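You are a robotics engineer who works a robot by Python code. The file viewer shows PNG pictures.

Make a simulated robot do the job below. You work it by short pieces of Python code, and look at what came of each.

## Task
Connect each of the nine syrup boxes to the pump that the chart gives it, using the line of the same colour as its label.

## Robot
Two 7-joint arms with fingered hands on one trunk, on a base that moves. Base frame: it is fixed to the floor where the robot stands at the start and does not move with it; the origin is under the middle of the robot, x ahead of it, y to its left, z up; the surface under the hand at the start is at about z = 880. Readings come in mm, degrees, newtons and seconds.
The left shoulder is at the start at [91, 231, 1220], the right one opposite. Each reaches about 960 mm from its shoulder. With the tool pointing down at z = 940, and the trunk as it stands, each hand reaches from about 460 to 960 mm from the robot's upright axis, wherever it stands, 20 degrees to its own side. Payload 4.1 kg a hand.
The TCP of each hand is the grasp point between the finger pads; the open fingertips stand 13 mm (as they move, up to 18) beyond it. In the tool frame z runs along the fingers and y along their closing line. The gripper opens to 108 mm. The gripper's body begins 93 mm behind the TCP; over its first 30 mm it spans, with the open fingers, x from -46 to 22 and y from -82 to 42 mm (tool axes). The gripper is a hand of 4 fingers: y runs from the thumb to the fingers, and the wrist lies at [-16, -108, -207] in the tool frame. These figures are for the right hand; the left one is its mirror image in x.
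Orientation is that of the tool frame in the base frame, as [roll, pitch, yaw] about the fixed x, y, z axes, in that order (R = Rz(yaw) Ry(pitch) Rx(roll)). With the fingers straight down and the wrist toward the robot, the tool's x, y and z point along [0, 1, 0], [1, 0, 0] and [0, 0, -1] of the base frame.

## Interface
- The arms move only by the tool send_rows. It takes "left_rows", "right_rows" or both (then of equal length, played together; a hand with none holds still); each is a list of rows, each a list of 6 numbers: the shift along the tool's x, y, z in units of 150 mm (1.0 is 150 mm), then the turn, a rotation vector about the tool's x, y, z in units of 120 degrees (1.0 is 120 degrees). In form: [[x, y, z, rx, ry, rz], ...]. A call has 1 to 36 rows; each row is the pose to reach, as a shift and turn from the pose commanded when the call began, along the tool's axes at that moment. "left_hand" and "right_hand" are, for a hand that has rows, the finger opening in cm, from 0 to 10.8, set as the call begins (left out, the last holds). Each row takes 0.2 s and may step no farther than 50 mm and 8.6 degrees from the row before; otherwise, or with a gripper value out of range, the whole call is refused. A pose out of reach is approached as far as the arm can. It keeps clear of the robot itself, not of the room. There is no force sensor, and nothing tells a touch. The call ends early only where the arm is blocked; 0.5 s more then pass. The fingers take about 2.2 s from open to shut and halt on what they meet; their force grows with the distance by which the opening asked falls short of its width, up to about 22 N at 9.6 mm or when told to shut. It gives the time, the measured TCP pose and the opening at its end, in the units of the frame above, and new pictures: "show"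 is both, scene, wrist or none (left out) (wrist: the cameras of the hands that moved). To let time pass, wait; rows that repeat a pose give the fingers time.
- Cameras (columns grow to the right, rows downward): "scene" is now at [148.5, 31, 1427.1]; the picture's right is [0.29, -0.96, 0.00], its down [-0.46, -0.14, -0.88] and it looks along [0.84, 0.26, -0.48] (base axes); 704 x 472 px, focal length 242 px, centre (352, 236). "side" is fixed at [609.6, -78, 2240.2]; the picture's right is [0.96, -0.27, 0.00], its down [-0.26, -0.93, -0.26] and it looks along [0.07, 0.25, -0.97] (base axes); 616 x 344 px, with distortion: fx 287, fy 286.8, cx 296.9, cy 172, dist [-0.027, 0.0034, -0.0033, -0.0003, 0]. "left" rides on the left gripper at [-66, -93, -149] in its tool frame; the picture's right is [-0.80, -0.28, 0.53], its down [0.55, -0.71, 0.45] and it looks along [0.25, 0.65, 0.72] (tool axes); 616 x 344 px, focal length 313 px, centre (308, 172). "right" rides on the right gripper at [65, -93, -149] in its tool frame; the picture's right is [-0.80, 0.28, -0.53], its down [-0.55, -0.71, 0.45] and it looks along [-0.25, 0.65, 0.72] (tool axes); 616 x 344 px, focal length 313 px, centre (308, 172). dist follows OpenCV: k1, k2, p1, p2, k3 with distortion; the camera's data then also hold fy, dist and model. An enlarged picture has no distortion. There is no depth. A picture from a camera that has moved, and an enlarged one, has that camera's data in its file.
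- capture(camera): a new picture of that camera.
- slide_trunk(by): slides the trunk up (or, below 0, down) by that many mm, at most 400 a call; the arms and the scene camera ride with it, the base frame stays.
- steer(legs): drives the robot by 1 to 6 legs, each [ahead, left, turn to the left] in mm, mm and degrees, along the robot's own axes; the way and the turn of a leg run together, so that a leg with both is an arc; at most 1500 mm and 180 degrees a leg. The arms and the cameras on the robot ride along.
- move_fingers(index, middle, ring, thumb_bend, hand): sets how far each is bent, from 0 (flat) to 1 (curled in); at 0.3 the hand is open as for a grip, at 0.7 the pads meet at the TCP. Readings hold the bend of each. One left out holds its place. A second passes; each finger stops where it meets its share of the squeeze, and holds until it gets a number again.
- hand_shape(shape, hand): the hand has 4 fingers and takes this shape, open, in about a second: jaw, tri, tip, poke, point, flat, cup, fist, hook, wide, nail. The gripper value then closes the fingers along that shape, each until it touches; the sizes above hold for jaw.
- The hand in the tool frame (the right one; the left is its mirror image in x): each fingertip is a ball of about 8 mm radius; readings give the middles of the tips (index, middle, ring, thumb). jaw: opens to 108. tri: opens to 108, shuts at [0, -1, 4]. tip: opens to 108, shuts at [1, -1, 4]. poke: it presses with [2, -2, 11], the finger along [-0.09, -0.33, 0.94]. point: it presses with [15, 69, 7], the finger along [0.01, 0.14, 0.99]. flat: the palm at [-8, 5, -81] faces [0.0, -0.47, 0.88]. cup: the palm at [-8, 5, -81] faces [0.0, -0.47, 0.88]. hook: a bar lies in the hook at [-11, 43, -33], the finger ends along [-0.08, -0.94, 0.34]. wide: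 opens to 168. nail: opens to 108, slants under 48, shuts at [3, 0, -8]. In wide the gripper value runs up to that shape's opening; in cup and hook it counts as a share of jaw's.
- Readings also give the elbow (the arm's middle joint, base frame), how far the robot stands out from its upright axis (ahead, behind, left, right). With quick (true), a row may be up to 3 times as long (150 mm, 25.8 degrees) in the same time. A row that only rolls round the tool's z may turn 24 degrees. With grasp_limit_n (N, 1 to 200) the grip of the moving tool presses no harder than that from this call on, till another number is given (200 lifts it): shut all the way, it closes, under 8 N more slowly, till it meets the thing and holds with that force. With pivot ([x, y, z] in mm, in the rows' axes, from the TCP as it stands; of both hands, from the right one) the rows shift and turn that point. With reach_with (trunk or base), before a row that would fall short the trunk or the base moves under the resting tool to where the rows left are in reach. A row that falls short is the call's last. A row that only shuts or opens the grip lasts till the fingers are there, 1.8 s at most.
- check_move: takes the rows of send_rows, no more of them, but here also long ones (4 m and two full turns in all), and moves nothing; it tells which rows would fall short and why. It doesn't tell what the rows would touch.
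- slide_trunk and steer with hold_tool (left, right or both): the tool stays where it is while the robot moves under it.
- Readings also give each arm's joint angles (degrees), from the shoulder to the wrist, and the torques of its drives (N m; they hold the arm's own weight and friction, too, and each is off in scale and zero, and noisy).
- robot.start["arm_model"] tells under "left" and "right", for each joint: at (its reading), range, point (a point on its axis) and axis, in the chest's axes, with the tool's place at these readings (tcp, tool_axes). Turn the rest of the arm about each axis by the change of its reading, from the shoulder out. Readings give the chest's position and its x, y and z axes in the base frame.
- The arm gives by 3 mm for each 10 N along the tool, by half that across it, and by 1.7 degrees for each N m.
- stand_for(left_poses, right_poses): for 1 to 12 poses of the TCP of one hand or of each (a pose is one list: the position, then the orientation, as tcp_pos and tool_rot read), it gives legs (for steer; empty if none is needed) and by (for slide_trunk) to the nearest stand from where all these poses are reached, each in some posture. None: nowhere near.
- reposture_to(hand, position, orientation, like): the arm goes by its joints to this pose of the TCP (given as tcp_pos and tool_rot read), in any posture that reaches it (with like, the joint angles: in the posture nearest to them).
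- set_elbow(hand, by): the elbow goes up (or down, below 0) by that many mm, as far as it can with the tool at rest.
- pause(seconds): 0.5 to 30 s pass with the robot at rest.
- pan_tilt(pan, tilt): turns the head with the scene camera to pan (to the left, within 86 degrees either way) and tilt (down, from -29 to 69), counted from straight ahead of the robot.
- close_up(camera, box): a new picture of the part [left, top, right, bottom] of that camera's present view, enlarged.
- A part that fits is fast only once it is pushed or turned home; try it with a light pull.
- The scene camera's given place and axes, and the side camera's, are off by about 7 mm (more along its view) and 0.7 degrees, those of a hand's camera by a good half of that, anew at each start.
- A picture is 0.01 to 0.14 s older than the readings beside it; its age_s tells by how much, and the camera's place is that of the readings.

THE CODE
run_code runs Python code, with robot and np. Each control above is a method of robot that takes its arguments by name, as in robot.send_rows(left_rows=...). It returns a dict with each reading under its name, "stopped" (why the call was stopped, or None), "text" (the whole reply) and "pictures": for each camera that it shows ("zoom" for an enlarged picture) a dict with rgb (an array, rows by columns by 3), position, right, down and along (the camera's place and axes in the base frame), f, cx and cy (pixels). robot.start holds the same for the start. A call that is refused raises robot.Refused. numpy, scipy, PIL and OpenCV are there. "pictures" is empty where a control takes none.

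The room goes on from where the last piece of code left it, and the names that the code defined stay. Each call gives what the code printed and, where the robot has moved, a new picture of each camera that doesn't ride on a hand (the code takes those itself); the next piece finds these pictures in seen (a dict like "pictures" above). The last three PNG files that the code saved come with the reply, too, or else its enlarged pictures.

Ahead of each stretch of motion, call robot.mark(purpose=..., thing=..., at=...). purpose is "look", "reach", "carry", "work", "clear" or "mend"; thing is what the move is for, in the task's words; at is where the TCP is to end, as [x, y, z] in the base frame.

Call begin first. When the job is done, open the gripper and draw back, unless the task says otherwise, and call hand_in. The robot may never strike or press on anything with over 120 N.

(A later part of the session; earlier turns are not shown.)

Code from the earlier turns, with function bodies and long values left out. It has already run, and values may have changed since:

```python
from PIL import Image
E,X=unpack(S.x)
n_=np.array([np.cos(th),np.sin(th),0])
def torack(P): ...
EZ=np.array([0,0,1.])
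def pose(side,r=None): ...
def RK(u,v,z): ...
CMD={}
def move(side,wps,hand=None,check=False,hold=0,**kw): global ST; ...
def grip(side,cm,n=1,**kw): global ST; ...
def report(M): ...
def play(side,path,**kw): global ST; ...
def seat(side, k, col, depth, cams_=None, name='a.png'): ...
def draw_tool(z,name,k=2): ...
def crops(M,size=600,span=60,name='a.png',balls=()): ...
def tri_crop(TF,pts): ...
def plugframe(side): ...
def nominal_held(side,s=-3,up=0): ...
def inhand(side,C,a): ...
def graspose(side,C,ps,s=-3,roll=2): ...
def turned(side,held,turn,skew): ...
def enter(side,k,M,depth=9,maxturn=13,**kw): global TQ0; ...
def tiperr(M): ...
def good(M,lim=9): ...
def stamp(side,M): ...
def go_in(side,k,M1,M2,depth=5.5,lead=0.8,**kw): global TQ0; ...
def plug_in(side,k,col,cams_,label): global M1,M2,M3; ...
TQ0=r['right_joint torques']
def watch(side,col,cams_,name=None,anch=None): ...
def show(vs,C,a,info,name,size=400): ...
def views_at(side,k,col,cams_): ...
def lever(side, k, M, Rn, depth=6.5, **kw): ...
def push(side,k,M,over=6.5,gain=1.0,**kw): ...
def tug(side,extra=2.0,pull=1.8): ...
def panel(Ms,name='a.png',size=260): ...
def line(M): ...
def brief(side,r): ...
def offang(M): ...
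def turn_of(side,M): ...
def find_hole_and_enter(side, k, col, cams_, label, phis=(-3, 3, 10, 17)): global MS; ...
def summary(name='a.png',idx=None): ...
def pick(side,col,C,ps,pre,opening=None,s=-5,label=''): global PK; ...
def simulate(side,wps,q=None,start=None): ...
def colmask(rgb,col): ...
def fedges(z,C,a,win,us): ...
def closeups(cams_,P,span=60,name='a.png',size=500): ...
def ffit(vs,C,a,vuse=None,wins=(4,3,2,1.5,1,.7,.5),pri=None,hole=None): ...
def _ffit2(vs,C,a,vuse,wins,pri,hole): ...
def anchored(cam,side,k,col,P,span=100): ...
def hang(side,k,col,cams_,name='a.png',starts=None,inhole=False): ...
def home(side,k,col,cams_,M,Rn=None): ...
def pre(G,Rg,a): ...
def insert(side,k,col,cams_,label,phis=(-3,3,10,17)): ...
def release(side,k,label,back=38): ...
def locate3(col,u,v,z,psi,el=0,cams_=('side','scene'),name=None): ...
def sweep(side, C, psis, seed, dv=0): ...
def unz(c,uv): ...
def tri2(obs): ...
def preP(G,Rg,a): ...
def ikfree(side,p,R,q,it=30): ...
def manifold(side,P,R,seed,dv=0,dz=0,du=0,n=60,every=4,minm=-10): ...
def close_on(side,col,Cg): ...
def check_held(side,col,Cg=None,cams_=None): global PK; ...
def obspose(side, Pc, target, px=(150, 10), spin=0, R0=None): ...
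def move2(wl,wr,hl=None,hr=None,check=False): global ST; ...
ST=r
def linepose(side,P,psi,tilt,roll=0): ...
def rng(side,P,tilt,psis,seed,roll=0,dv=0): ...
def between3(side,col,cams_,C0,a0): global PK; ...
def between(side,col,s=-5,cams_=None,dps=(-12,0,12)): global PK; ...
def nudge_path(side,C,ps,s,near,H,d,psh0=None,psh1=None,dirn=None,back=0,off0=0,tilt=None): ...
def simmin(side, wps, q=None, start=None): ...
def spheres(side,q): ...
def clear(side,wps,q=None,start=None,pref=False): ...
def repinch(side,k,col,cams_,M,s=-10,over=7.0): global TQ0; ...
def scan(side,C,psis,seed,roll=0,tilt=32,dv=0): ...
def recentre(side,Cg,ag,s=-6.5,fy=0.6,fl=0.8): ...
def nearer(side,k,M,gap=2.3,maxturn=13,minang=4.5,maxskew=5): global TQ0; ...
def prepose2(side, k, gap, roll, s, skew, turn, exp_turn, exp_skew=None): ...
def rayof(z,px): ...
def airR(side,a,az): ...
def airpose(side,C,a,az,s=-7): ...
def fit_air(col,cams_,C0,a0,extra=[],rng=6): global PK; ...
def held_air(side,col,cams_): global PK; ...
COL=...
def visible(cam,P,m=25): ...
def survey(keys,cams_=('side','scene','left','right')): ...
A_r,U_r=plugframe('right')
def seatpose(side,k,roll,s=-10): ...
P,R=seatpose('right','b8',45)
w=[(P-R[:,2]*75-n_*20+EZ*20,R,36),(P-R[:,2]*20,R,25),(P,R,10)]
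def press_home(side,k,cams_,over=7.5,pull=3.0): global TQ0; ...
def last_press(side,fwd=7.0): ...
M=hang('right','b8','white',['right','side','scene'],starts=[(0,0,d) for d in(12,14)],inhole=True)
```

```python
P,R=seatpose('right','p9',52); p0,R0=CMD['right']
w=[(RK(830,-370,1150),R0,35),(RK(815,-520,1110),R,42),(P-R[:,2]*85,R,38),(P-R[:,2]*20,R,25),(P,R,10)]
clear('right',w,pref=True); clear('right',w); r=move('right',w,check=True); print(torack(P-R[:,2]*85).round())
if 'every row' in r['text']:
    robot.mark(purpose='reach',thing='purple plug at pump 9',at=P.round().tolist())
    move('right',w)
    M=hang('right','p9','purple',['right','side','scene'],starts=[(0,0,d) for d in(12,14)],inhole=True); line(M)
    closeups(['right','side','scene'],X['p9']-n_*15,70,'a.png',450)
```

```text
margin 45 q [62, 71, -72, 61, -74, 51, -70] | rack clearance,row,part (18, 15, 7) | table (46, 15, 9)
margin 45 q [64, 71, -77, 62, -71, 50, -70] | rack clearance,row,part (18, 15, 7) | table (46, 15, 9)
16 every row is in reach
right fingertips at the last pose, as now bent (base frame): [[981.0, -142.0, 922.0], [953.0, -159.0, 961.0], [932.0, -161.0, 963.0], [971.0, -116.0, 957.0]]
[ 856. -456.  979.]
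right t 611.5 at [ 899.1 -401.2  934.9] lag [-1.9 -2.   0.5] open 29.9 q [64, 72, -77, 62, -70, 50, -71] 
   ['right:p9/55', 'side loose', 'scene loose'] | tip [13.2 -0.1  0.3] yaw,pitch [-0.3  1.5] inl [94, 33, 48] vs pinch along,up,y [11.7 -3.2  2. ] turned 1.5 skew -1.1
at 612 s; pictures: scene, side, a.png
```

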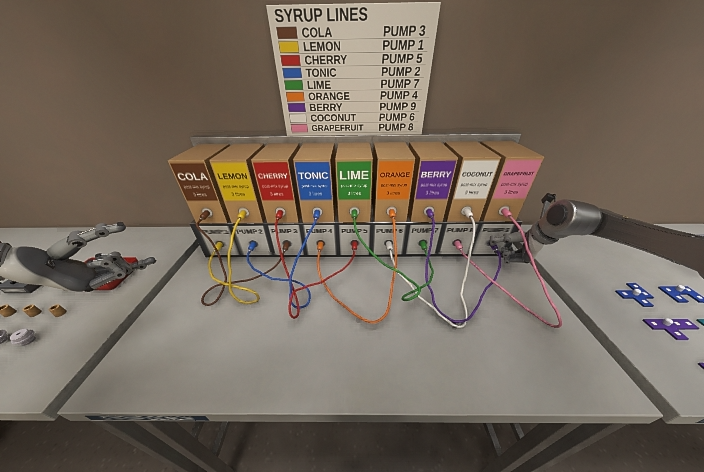

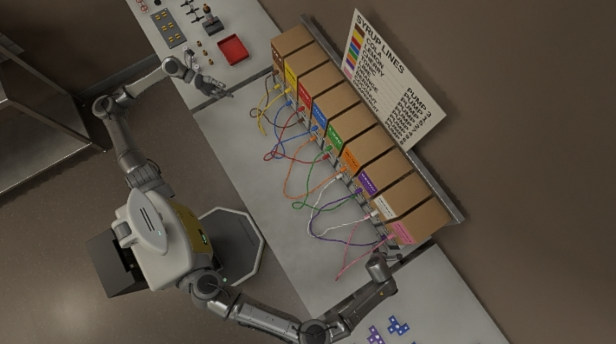

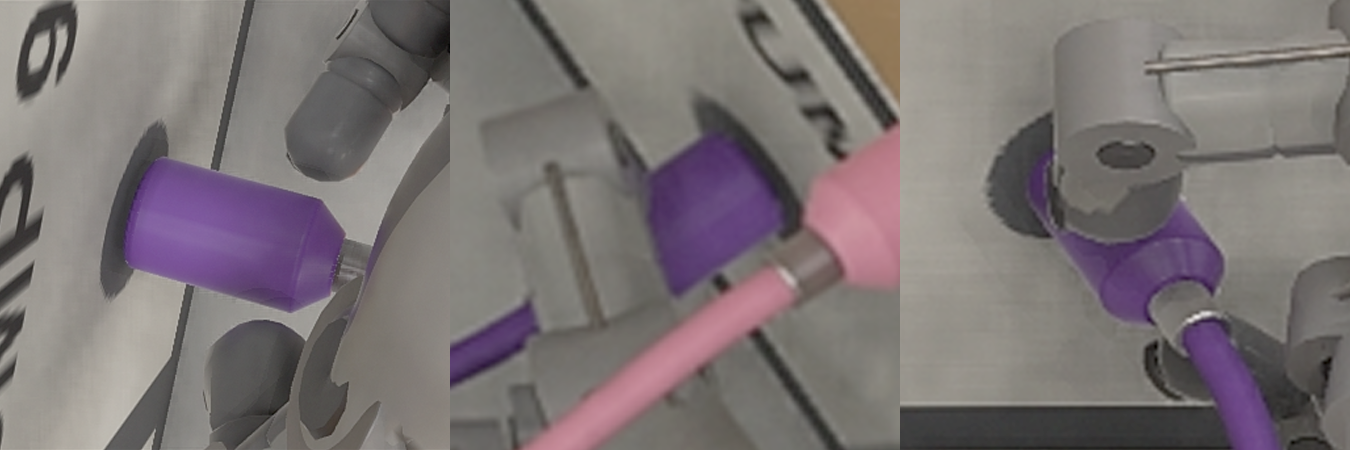

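```python
robot.mark(purpose='work',thing='purple plug home at pump 9',at=(P+n_*4).round().tolist())
move('right',[(P+n_*2.2-R@U_r*1.8,R,10)],hand=0.0,hold=4); TQ0=ST['right_joint torques']
cams_=['right','side','scene']
M=hang('right','p9','purple',cams_,starts=[(0,0,d) for d in(11,13)],inhole=True); line(M)
push('right','p9',M,over=7.5)
M=hang('right','p9','purple',cams_,starts=[(0,0,d) for d in(12,14)],inhole=True); line(M)
tug('right',extra=1.0,pull=2.0)
M=hang('right','p9','purple',cams_,starts=[(0,0,d) for d in(12,14)],inhole=True); line(M)
closeups(['right','side','scene'],X['p9']-n_*15,70,'a.png',450)
```

```text
right t 613.0 at [ 903.5 -398.6  934. ] lag [ 0.2 -0.8  0.7] open 14.0 q [64, 72, -77, 62, -70, 50, -71] 
   ['right:p9/54', 'side loose', 'scene loose'] | tip [13.2  0.2 -0.1] yaw,pitch [ 1.2 -0.3] inl [66, 30, 41] vs pinch along,up,y [7.3 0.1 2.8] turned -0.8 skew -0.6
right t 614.1 at [ 905.4 -399.1  933.1] lag [-6.1 -1.8 -0.1] open 14.6 q [64, 71, -77, 60, -70, 50, -71] 
   tips [[3.2, 12.6, -8.6], [0.9, -14.2, -9.5]] force [15.3 -2.  -0.3]
   ['right:p9/55', 'side loose', 'scene loose'] | tip [14.   0.2 -0.1] yaw,pitch [ 1.3 -0.2] inl [65, 29, 36] vs pinch along,up,y [6.1 0.2 1.8] turned -1.0 skew -0.8
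right t 615.4 at [ 903.2 -397.3  933.2] lag [0.8 0.  0. ] open 12.4 q [64, 72, -77, 62, -71, 50, -70] 
   tips [[3.2, 12.6, -8.6], [0.6, -13.9, -8.4]] force [-3.4  1.1 -1. ]
   ['right:p9/55', 'side loose', 'scene loose'] | tip [14.1 -0.1  0.1] yaw,pitch [-0.1  0.4] inl [65, 31, 35] vs pinch along,up,y [8.4 1.2 2.9] turned 0.5 skew -0.3
at 615 s; pictures: scene, side, a.png
```

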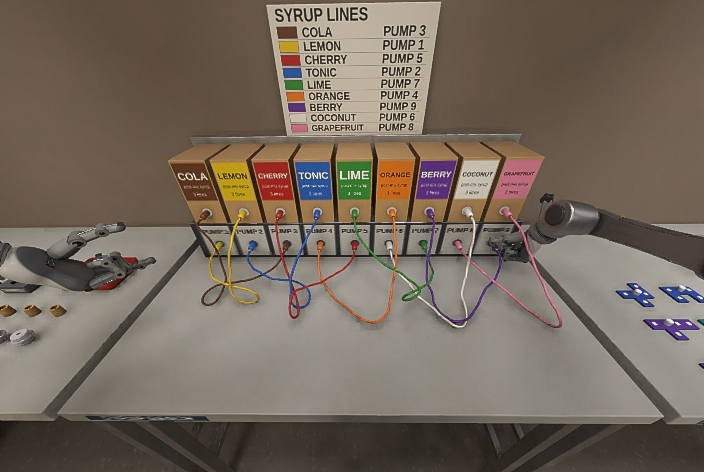

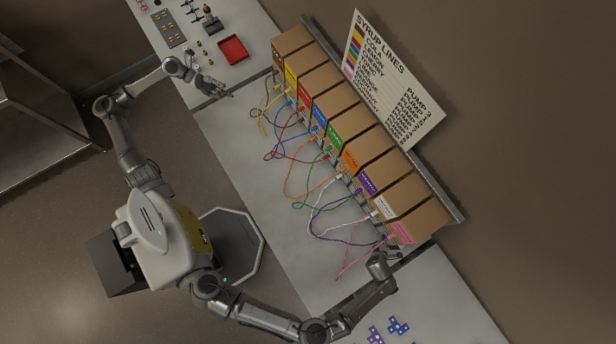

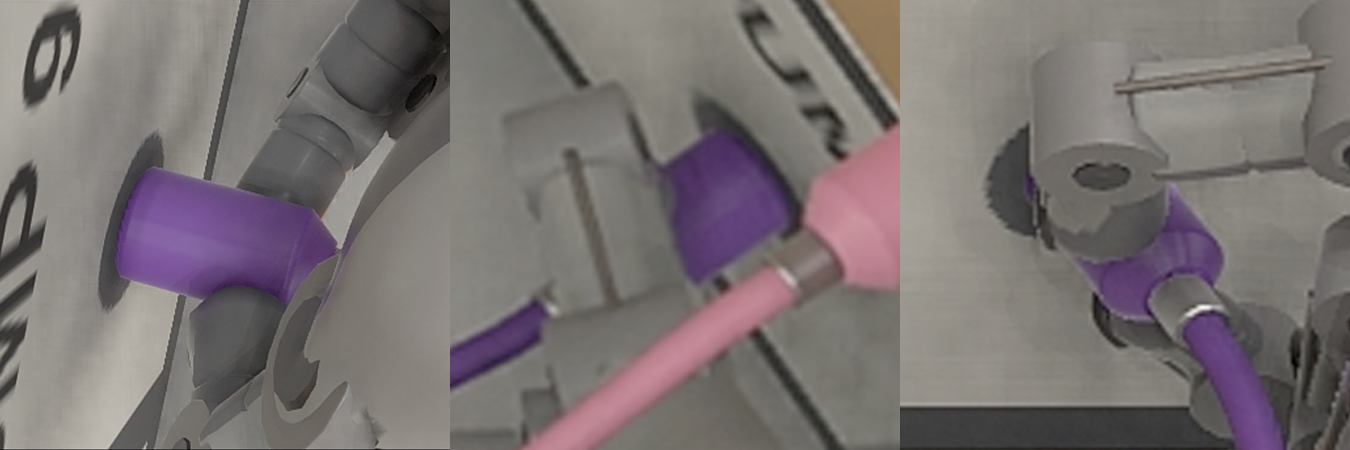

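```python
release('right','p9','purple line at pump 9',back=60)
p0,R0=CMD['right']; Po,Ro=obspose('right',RK(700,-660,1200),RK(915,-200,985),px=(130,10),spin=0)
w=[(p0-R0[:,2]*45,R0,25),(Po,Ro,35)]; print(torack(Po).round())
clear('right',w,pref=True); r=move('right',w,check=True)
if 'every row' in r['text']:
    robot.mark(purpose='clear',thing='hand away from the lines',at=Po.round().tolist())
    move('right',w,hand=8.0)
    SV=survey(sorted(COL))
    Image.fromarray(robot.capture(camera='right')['pictures']['right']['rgb']).resize((1232,688)).save('a.png')
    z=robot.close_up(camera='scene',box=[150,0,570,340])['pictures']['zoom']; Image.fromarray(z['rgb']).resize((z['rgb'].shape[1]*2,z['rgb'].shape[0]*2),Image.LANCZOS).save('b.png')
```

```text
right t 617.5 at [ 901.7 -397.7  933.6] lag [-0.7 -0.3  0.4] open 30.6 q [64, 72, -77, 62, -71, 50, -70] 
   tips [1.3, 22.0, -7.7] [0.4, -23.6, -8.5]
right t 618.8 at [ 870.4 -436.7  963.8] lag [-0.2  0.8 -0.7] open 30.6 q [63, 79, -75, 66, -68, 52, -73] 
[ 692. -495. 1111.]
margin 33 q [30, 94, -49, 65, -15, 82, -118] | rack clearance,row,part (67, 0, 7) | table (82, 0, 9)
9 every row is in reach
right fingertips at the last pose, as now bent (base frame): [[812.0, -280.0, 1089.0], [800.0, -326.0, 1108.0], [782.0, -336.0, 1106.0], [801.0, -286.0, 1133.0]]
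right t 621.6 at [ 690.7 -494.9 1110.4] lag [-1.3  0.5 -0.6] open 80.0 q [36, 96, -60, 66, -11, 81, -122] 
b1 brown depth 13.6 yaw,pitch [0.9 0.4] ['side/33', 'scene/55', 'left/56'] [51, 74, 94]
b2 yellow depth 13.5 yaw,pitch [1.  0.8] ['side/35', 'scene/57', 'left/58'] [56, 66, 99]
b3 red depth 13.7 yaw,pitch [0.7 1. ] ['side/43', 'scene/57', 'left/56', 'right/37'] [56, 66, 103, 97]
b4 blue depth 13.4 yaw,pitch [0.2 2.7] ['side/42', 'scene/57', 'left/56', 'right/47'] [56, 62, 105, 111]
b5 green depth 13.6 yaw,pitch [0.  2.6] ['side/38', 'scene/57', 'left/56', 'right/55'] [57, 61, 105, 113]
b6 orange depth 13.6 yaw,pitch [-0.1  1. ] ['side/47', 'scene/57', 'left/57', 'right/56'] [59, 61, 109, 111]
b7 purple depth 13.9 yaw,pitch [0.1 0.3] ['side/46', 'scene/57', 'left/56', 'right/56'] [58, 63, 103, 112]
b8 white depth 13.7 yaw,pitch [-0.5  1.2] ['side/49', 'scene/57', 'right/57'] [55, 68, 111]
b9 pink depth 13.8 yaw,pitch [-1.1 -0. ] ['side/51', 'scene/57', 'right/58'] [62, 77, 112]
p1 yellow depth 14.0 yaw,pitch [ 0.4 -0.5] ['side/36', 'scene/52', 'left/50', 'right/40'] [52, 63, 103, 52]
p2 blue depth 14.0 yaw,pitch [ 0.6 -0. ] ['side/43', 'scene/54', 'left/48', 'right/38'] [52, 66, 69, 82]
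p3 brown depth 13.8 yaw,pitch [-1.2 -0.2] ['side/42', 'scene/55', 'left/51', 'right/48'] [50, 58, 100, 76]
p4 orange depth 13.5 yaw,pitch [-0.2  0.9] ['side/37', 'scene/54', 'left/56', 'right/46'] [55, 63, 105, 76]
p5 red depth 13.8 yaw,pitch [-1.7  0.7] ['side/42', 'scene/57', 'left/37', 'right/57'] [55, 63, 105, 109]
p6 white depth 13.3 yaw,pitch [0.9 0.8] ['side/38', 'scene/52', 'right/45'] [56, 64, 95]
p7 green depth 13.6 yaw,pitch [-0.5  0.9] ['side/28', 'scene/56', 'left/56', 'right/56'] [33, 67, 92, 110]
p8 pink depth 13.9 yaw,pitch [ 0.5 -0.2] ['side/31', 'scene/51', 'left/45', 'right/51'] [40, 68, 57, 109]
p9 purple depth 14.1 yaw,pitch [-0.4  0.1] ['side/32', 'scene/56', 'right/56'] [54, 73, 112]
at 622 s; pictures: scene, side, a.png, b.png
```

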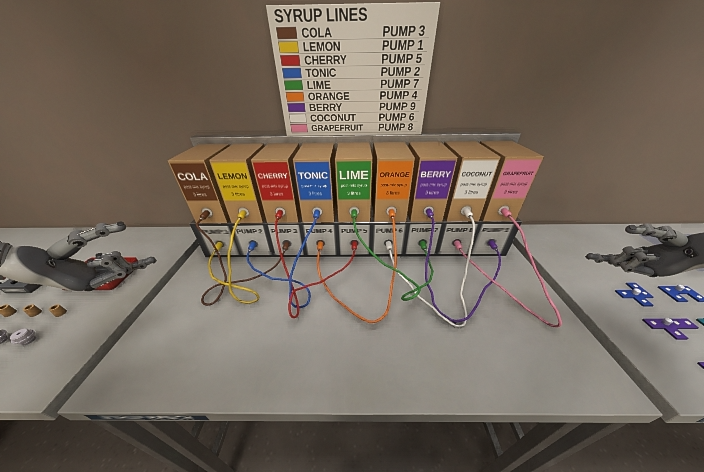

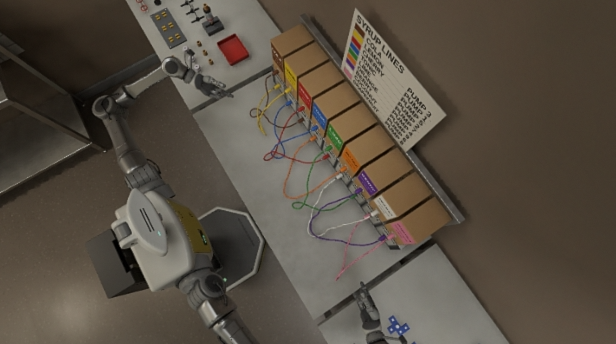

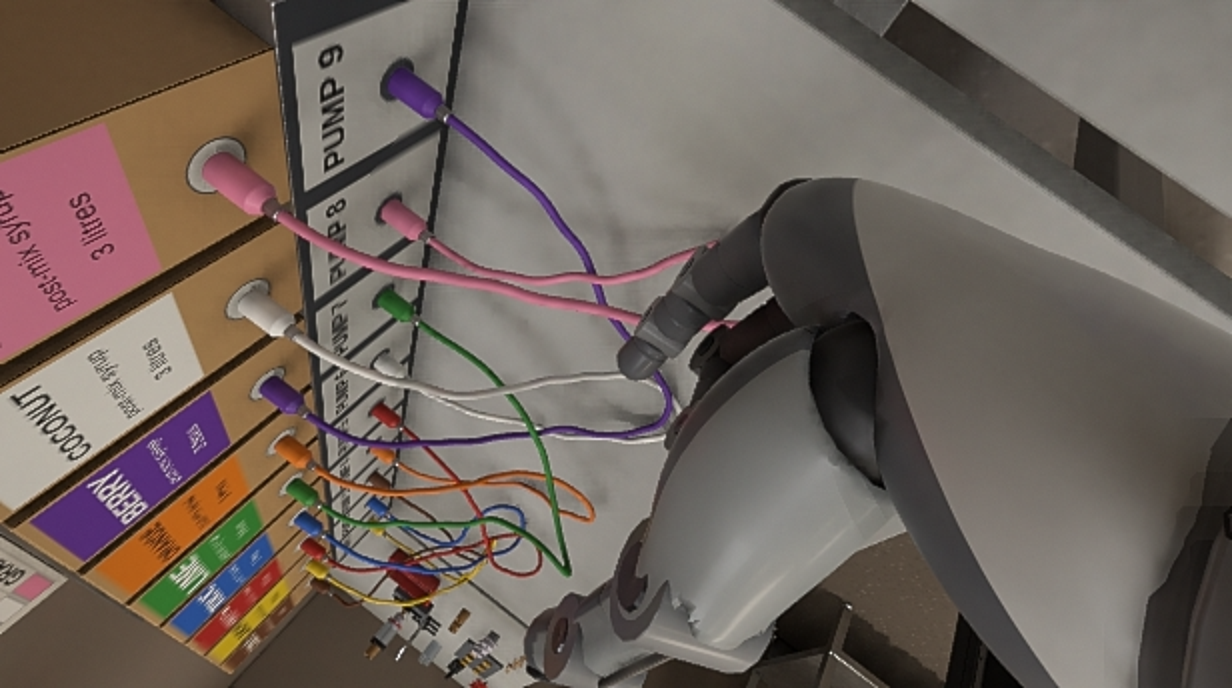

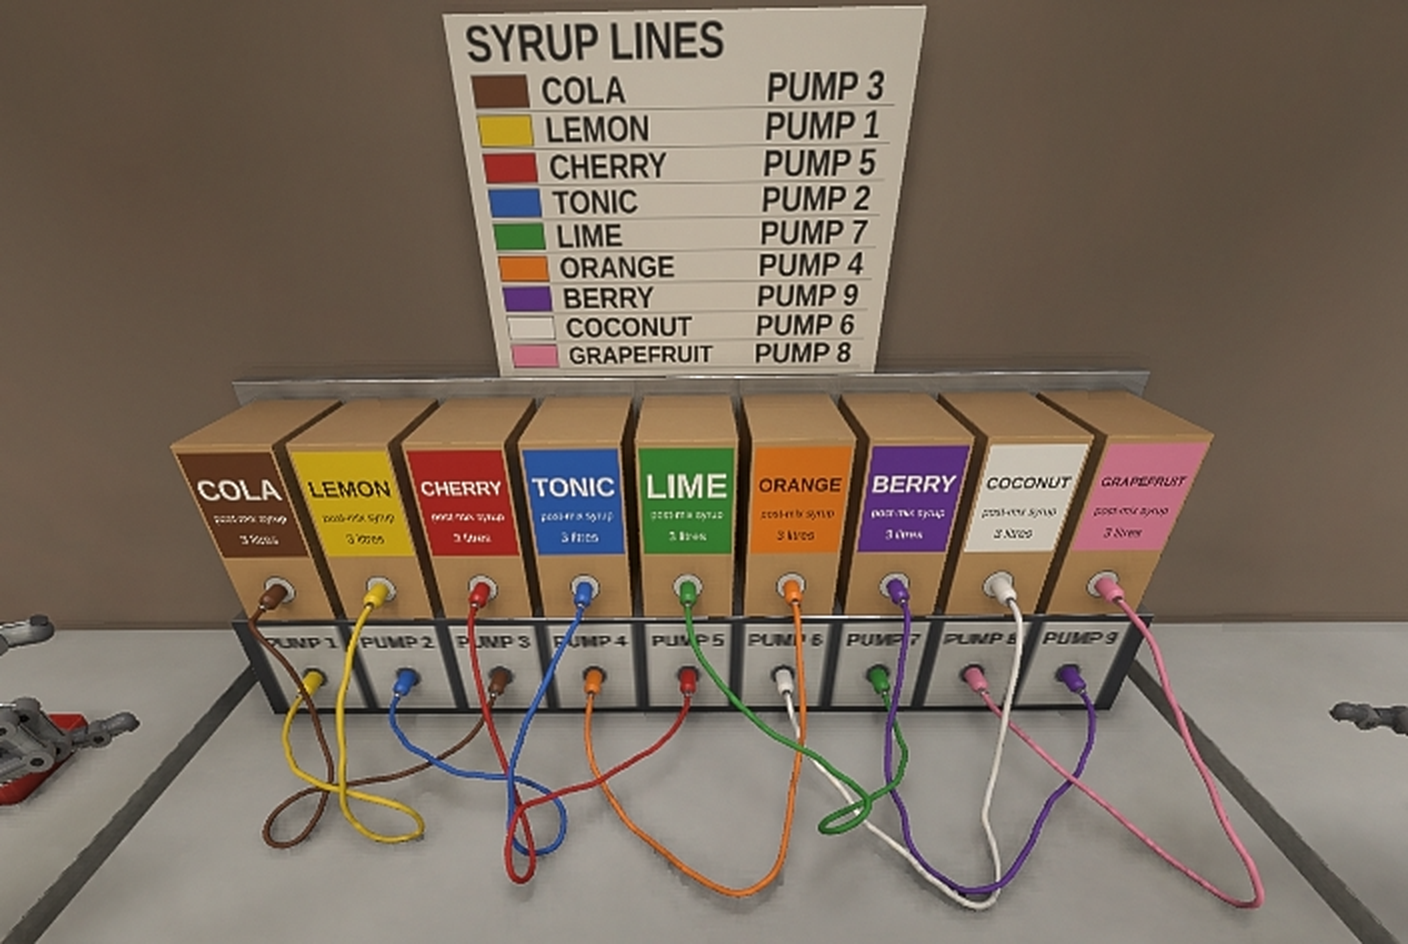

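Request:
hand_in()

```text
Handed in.
```

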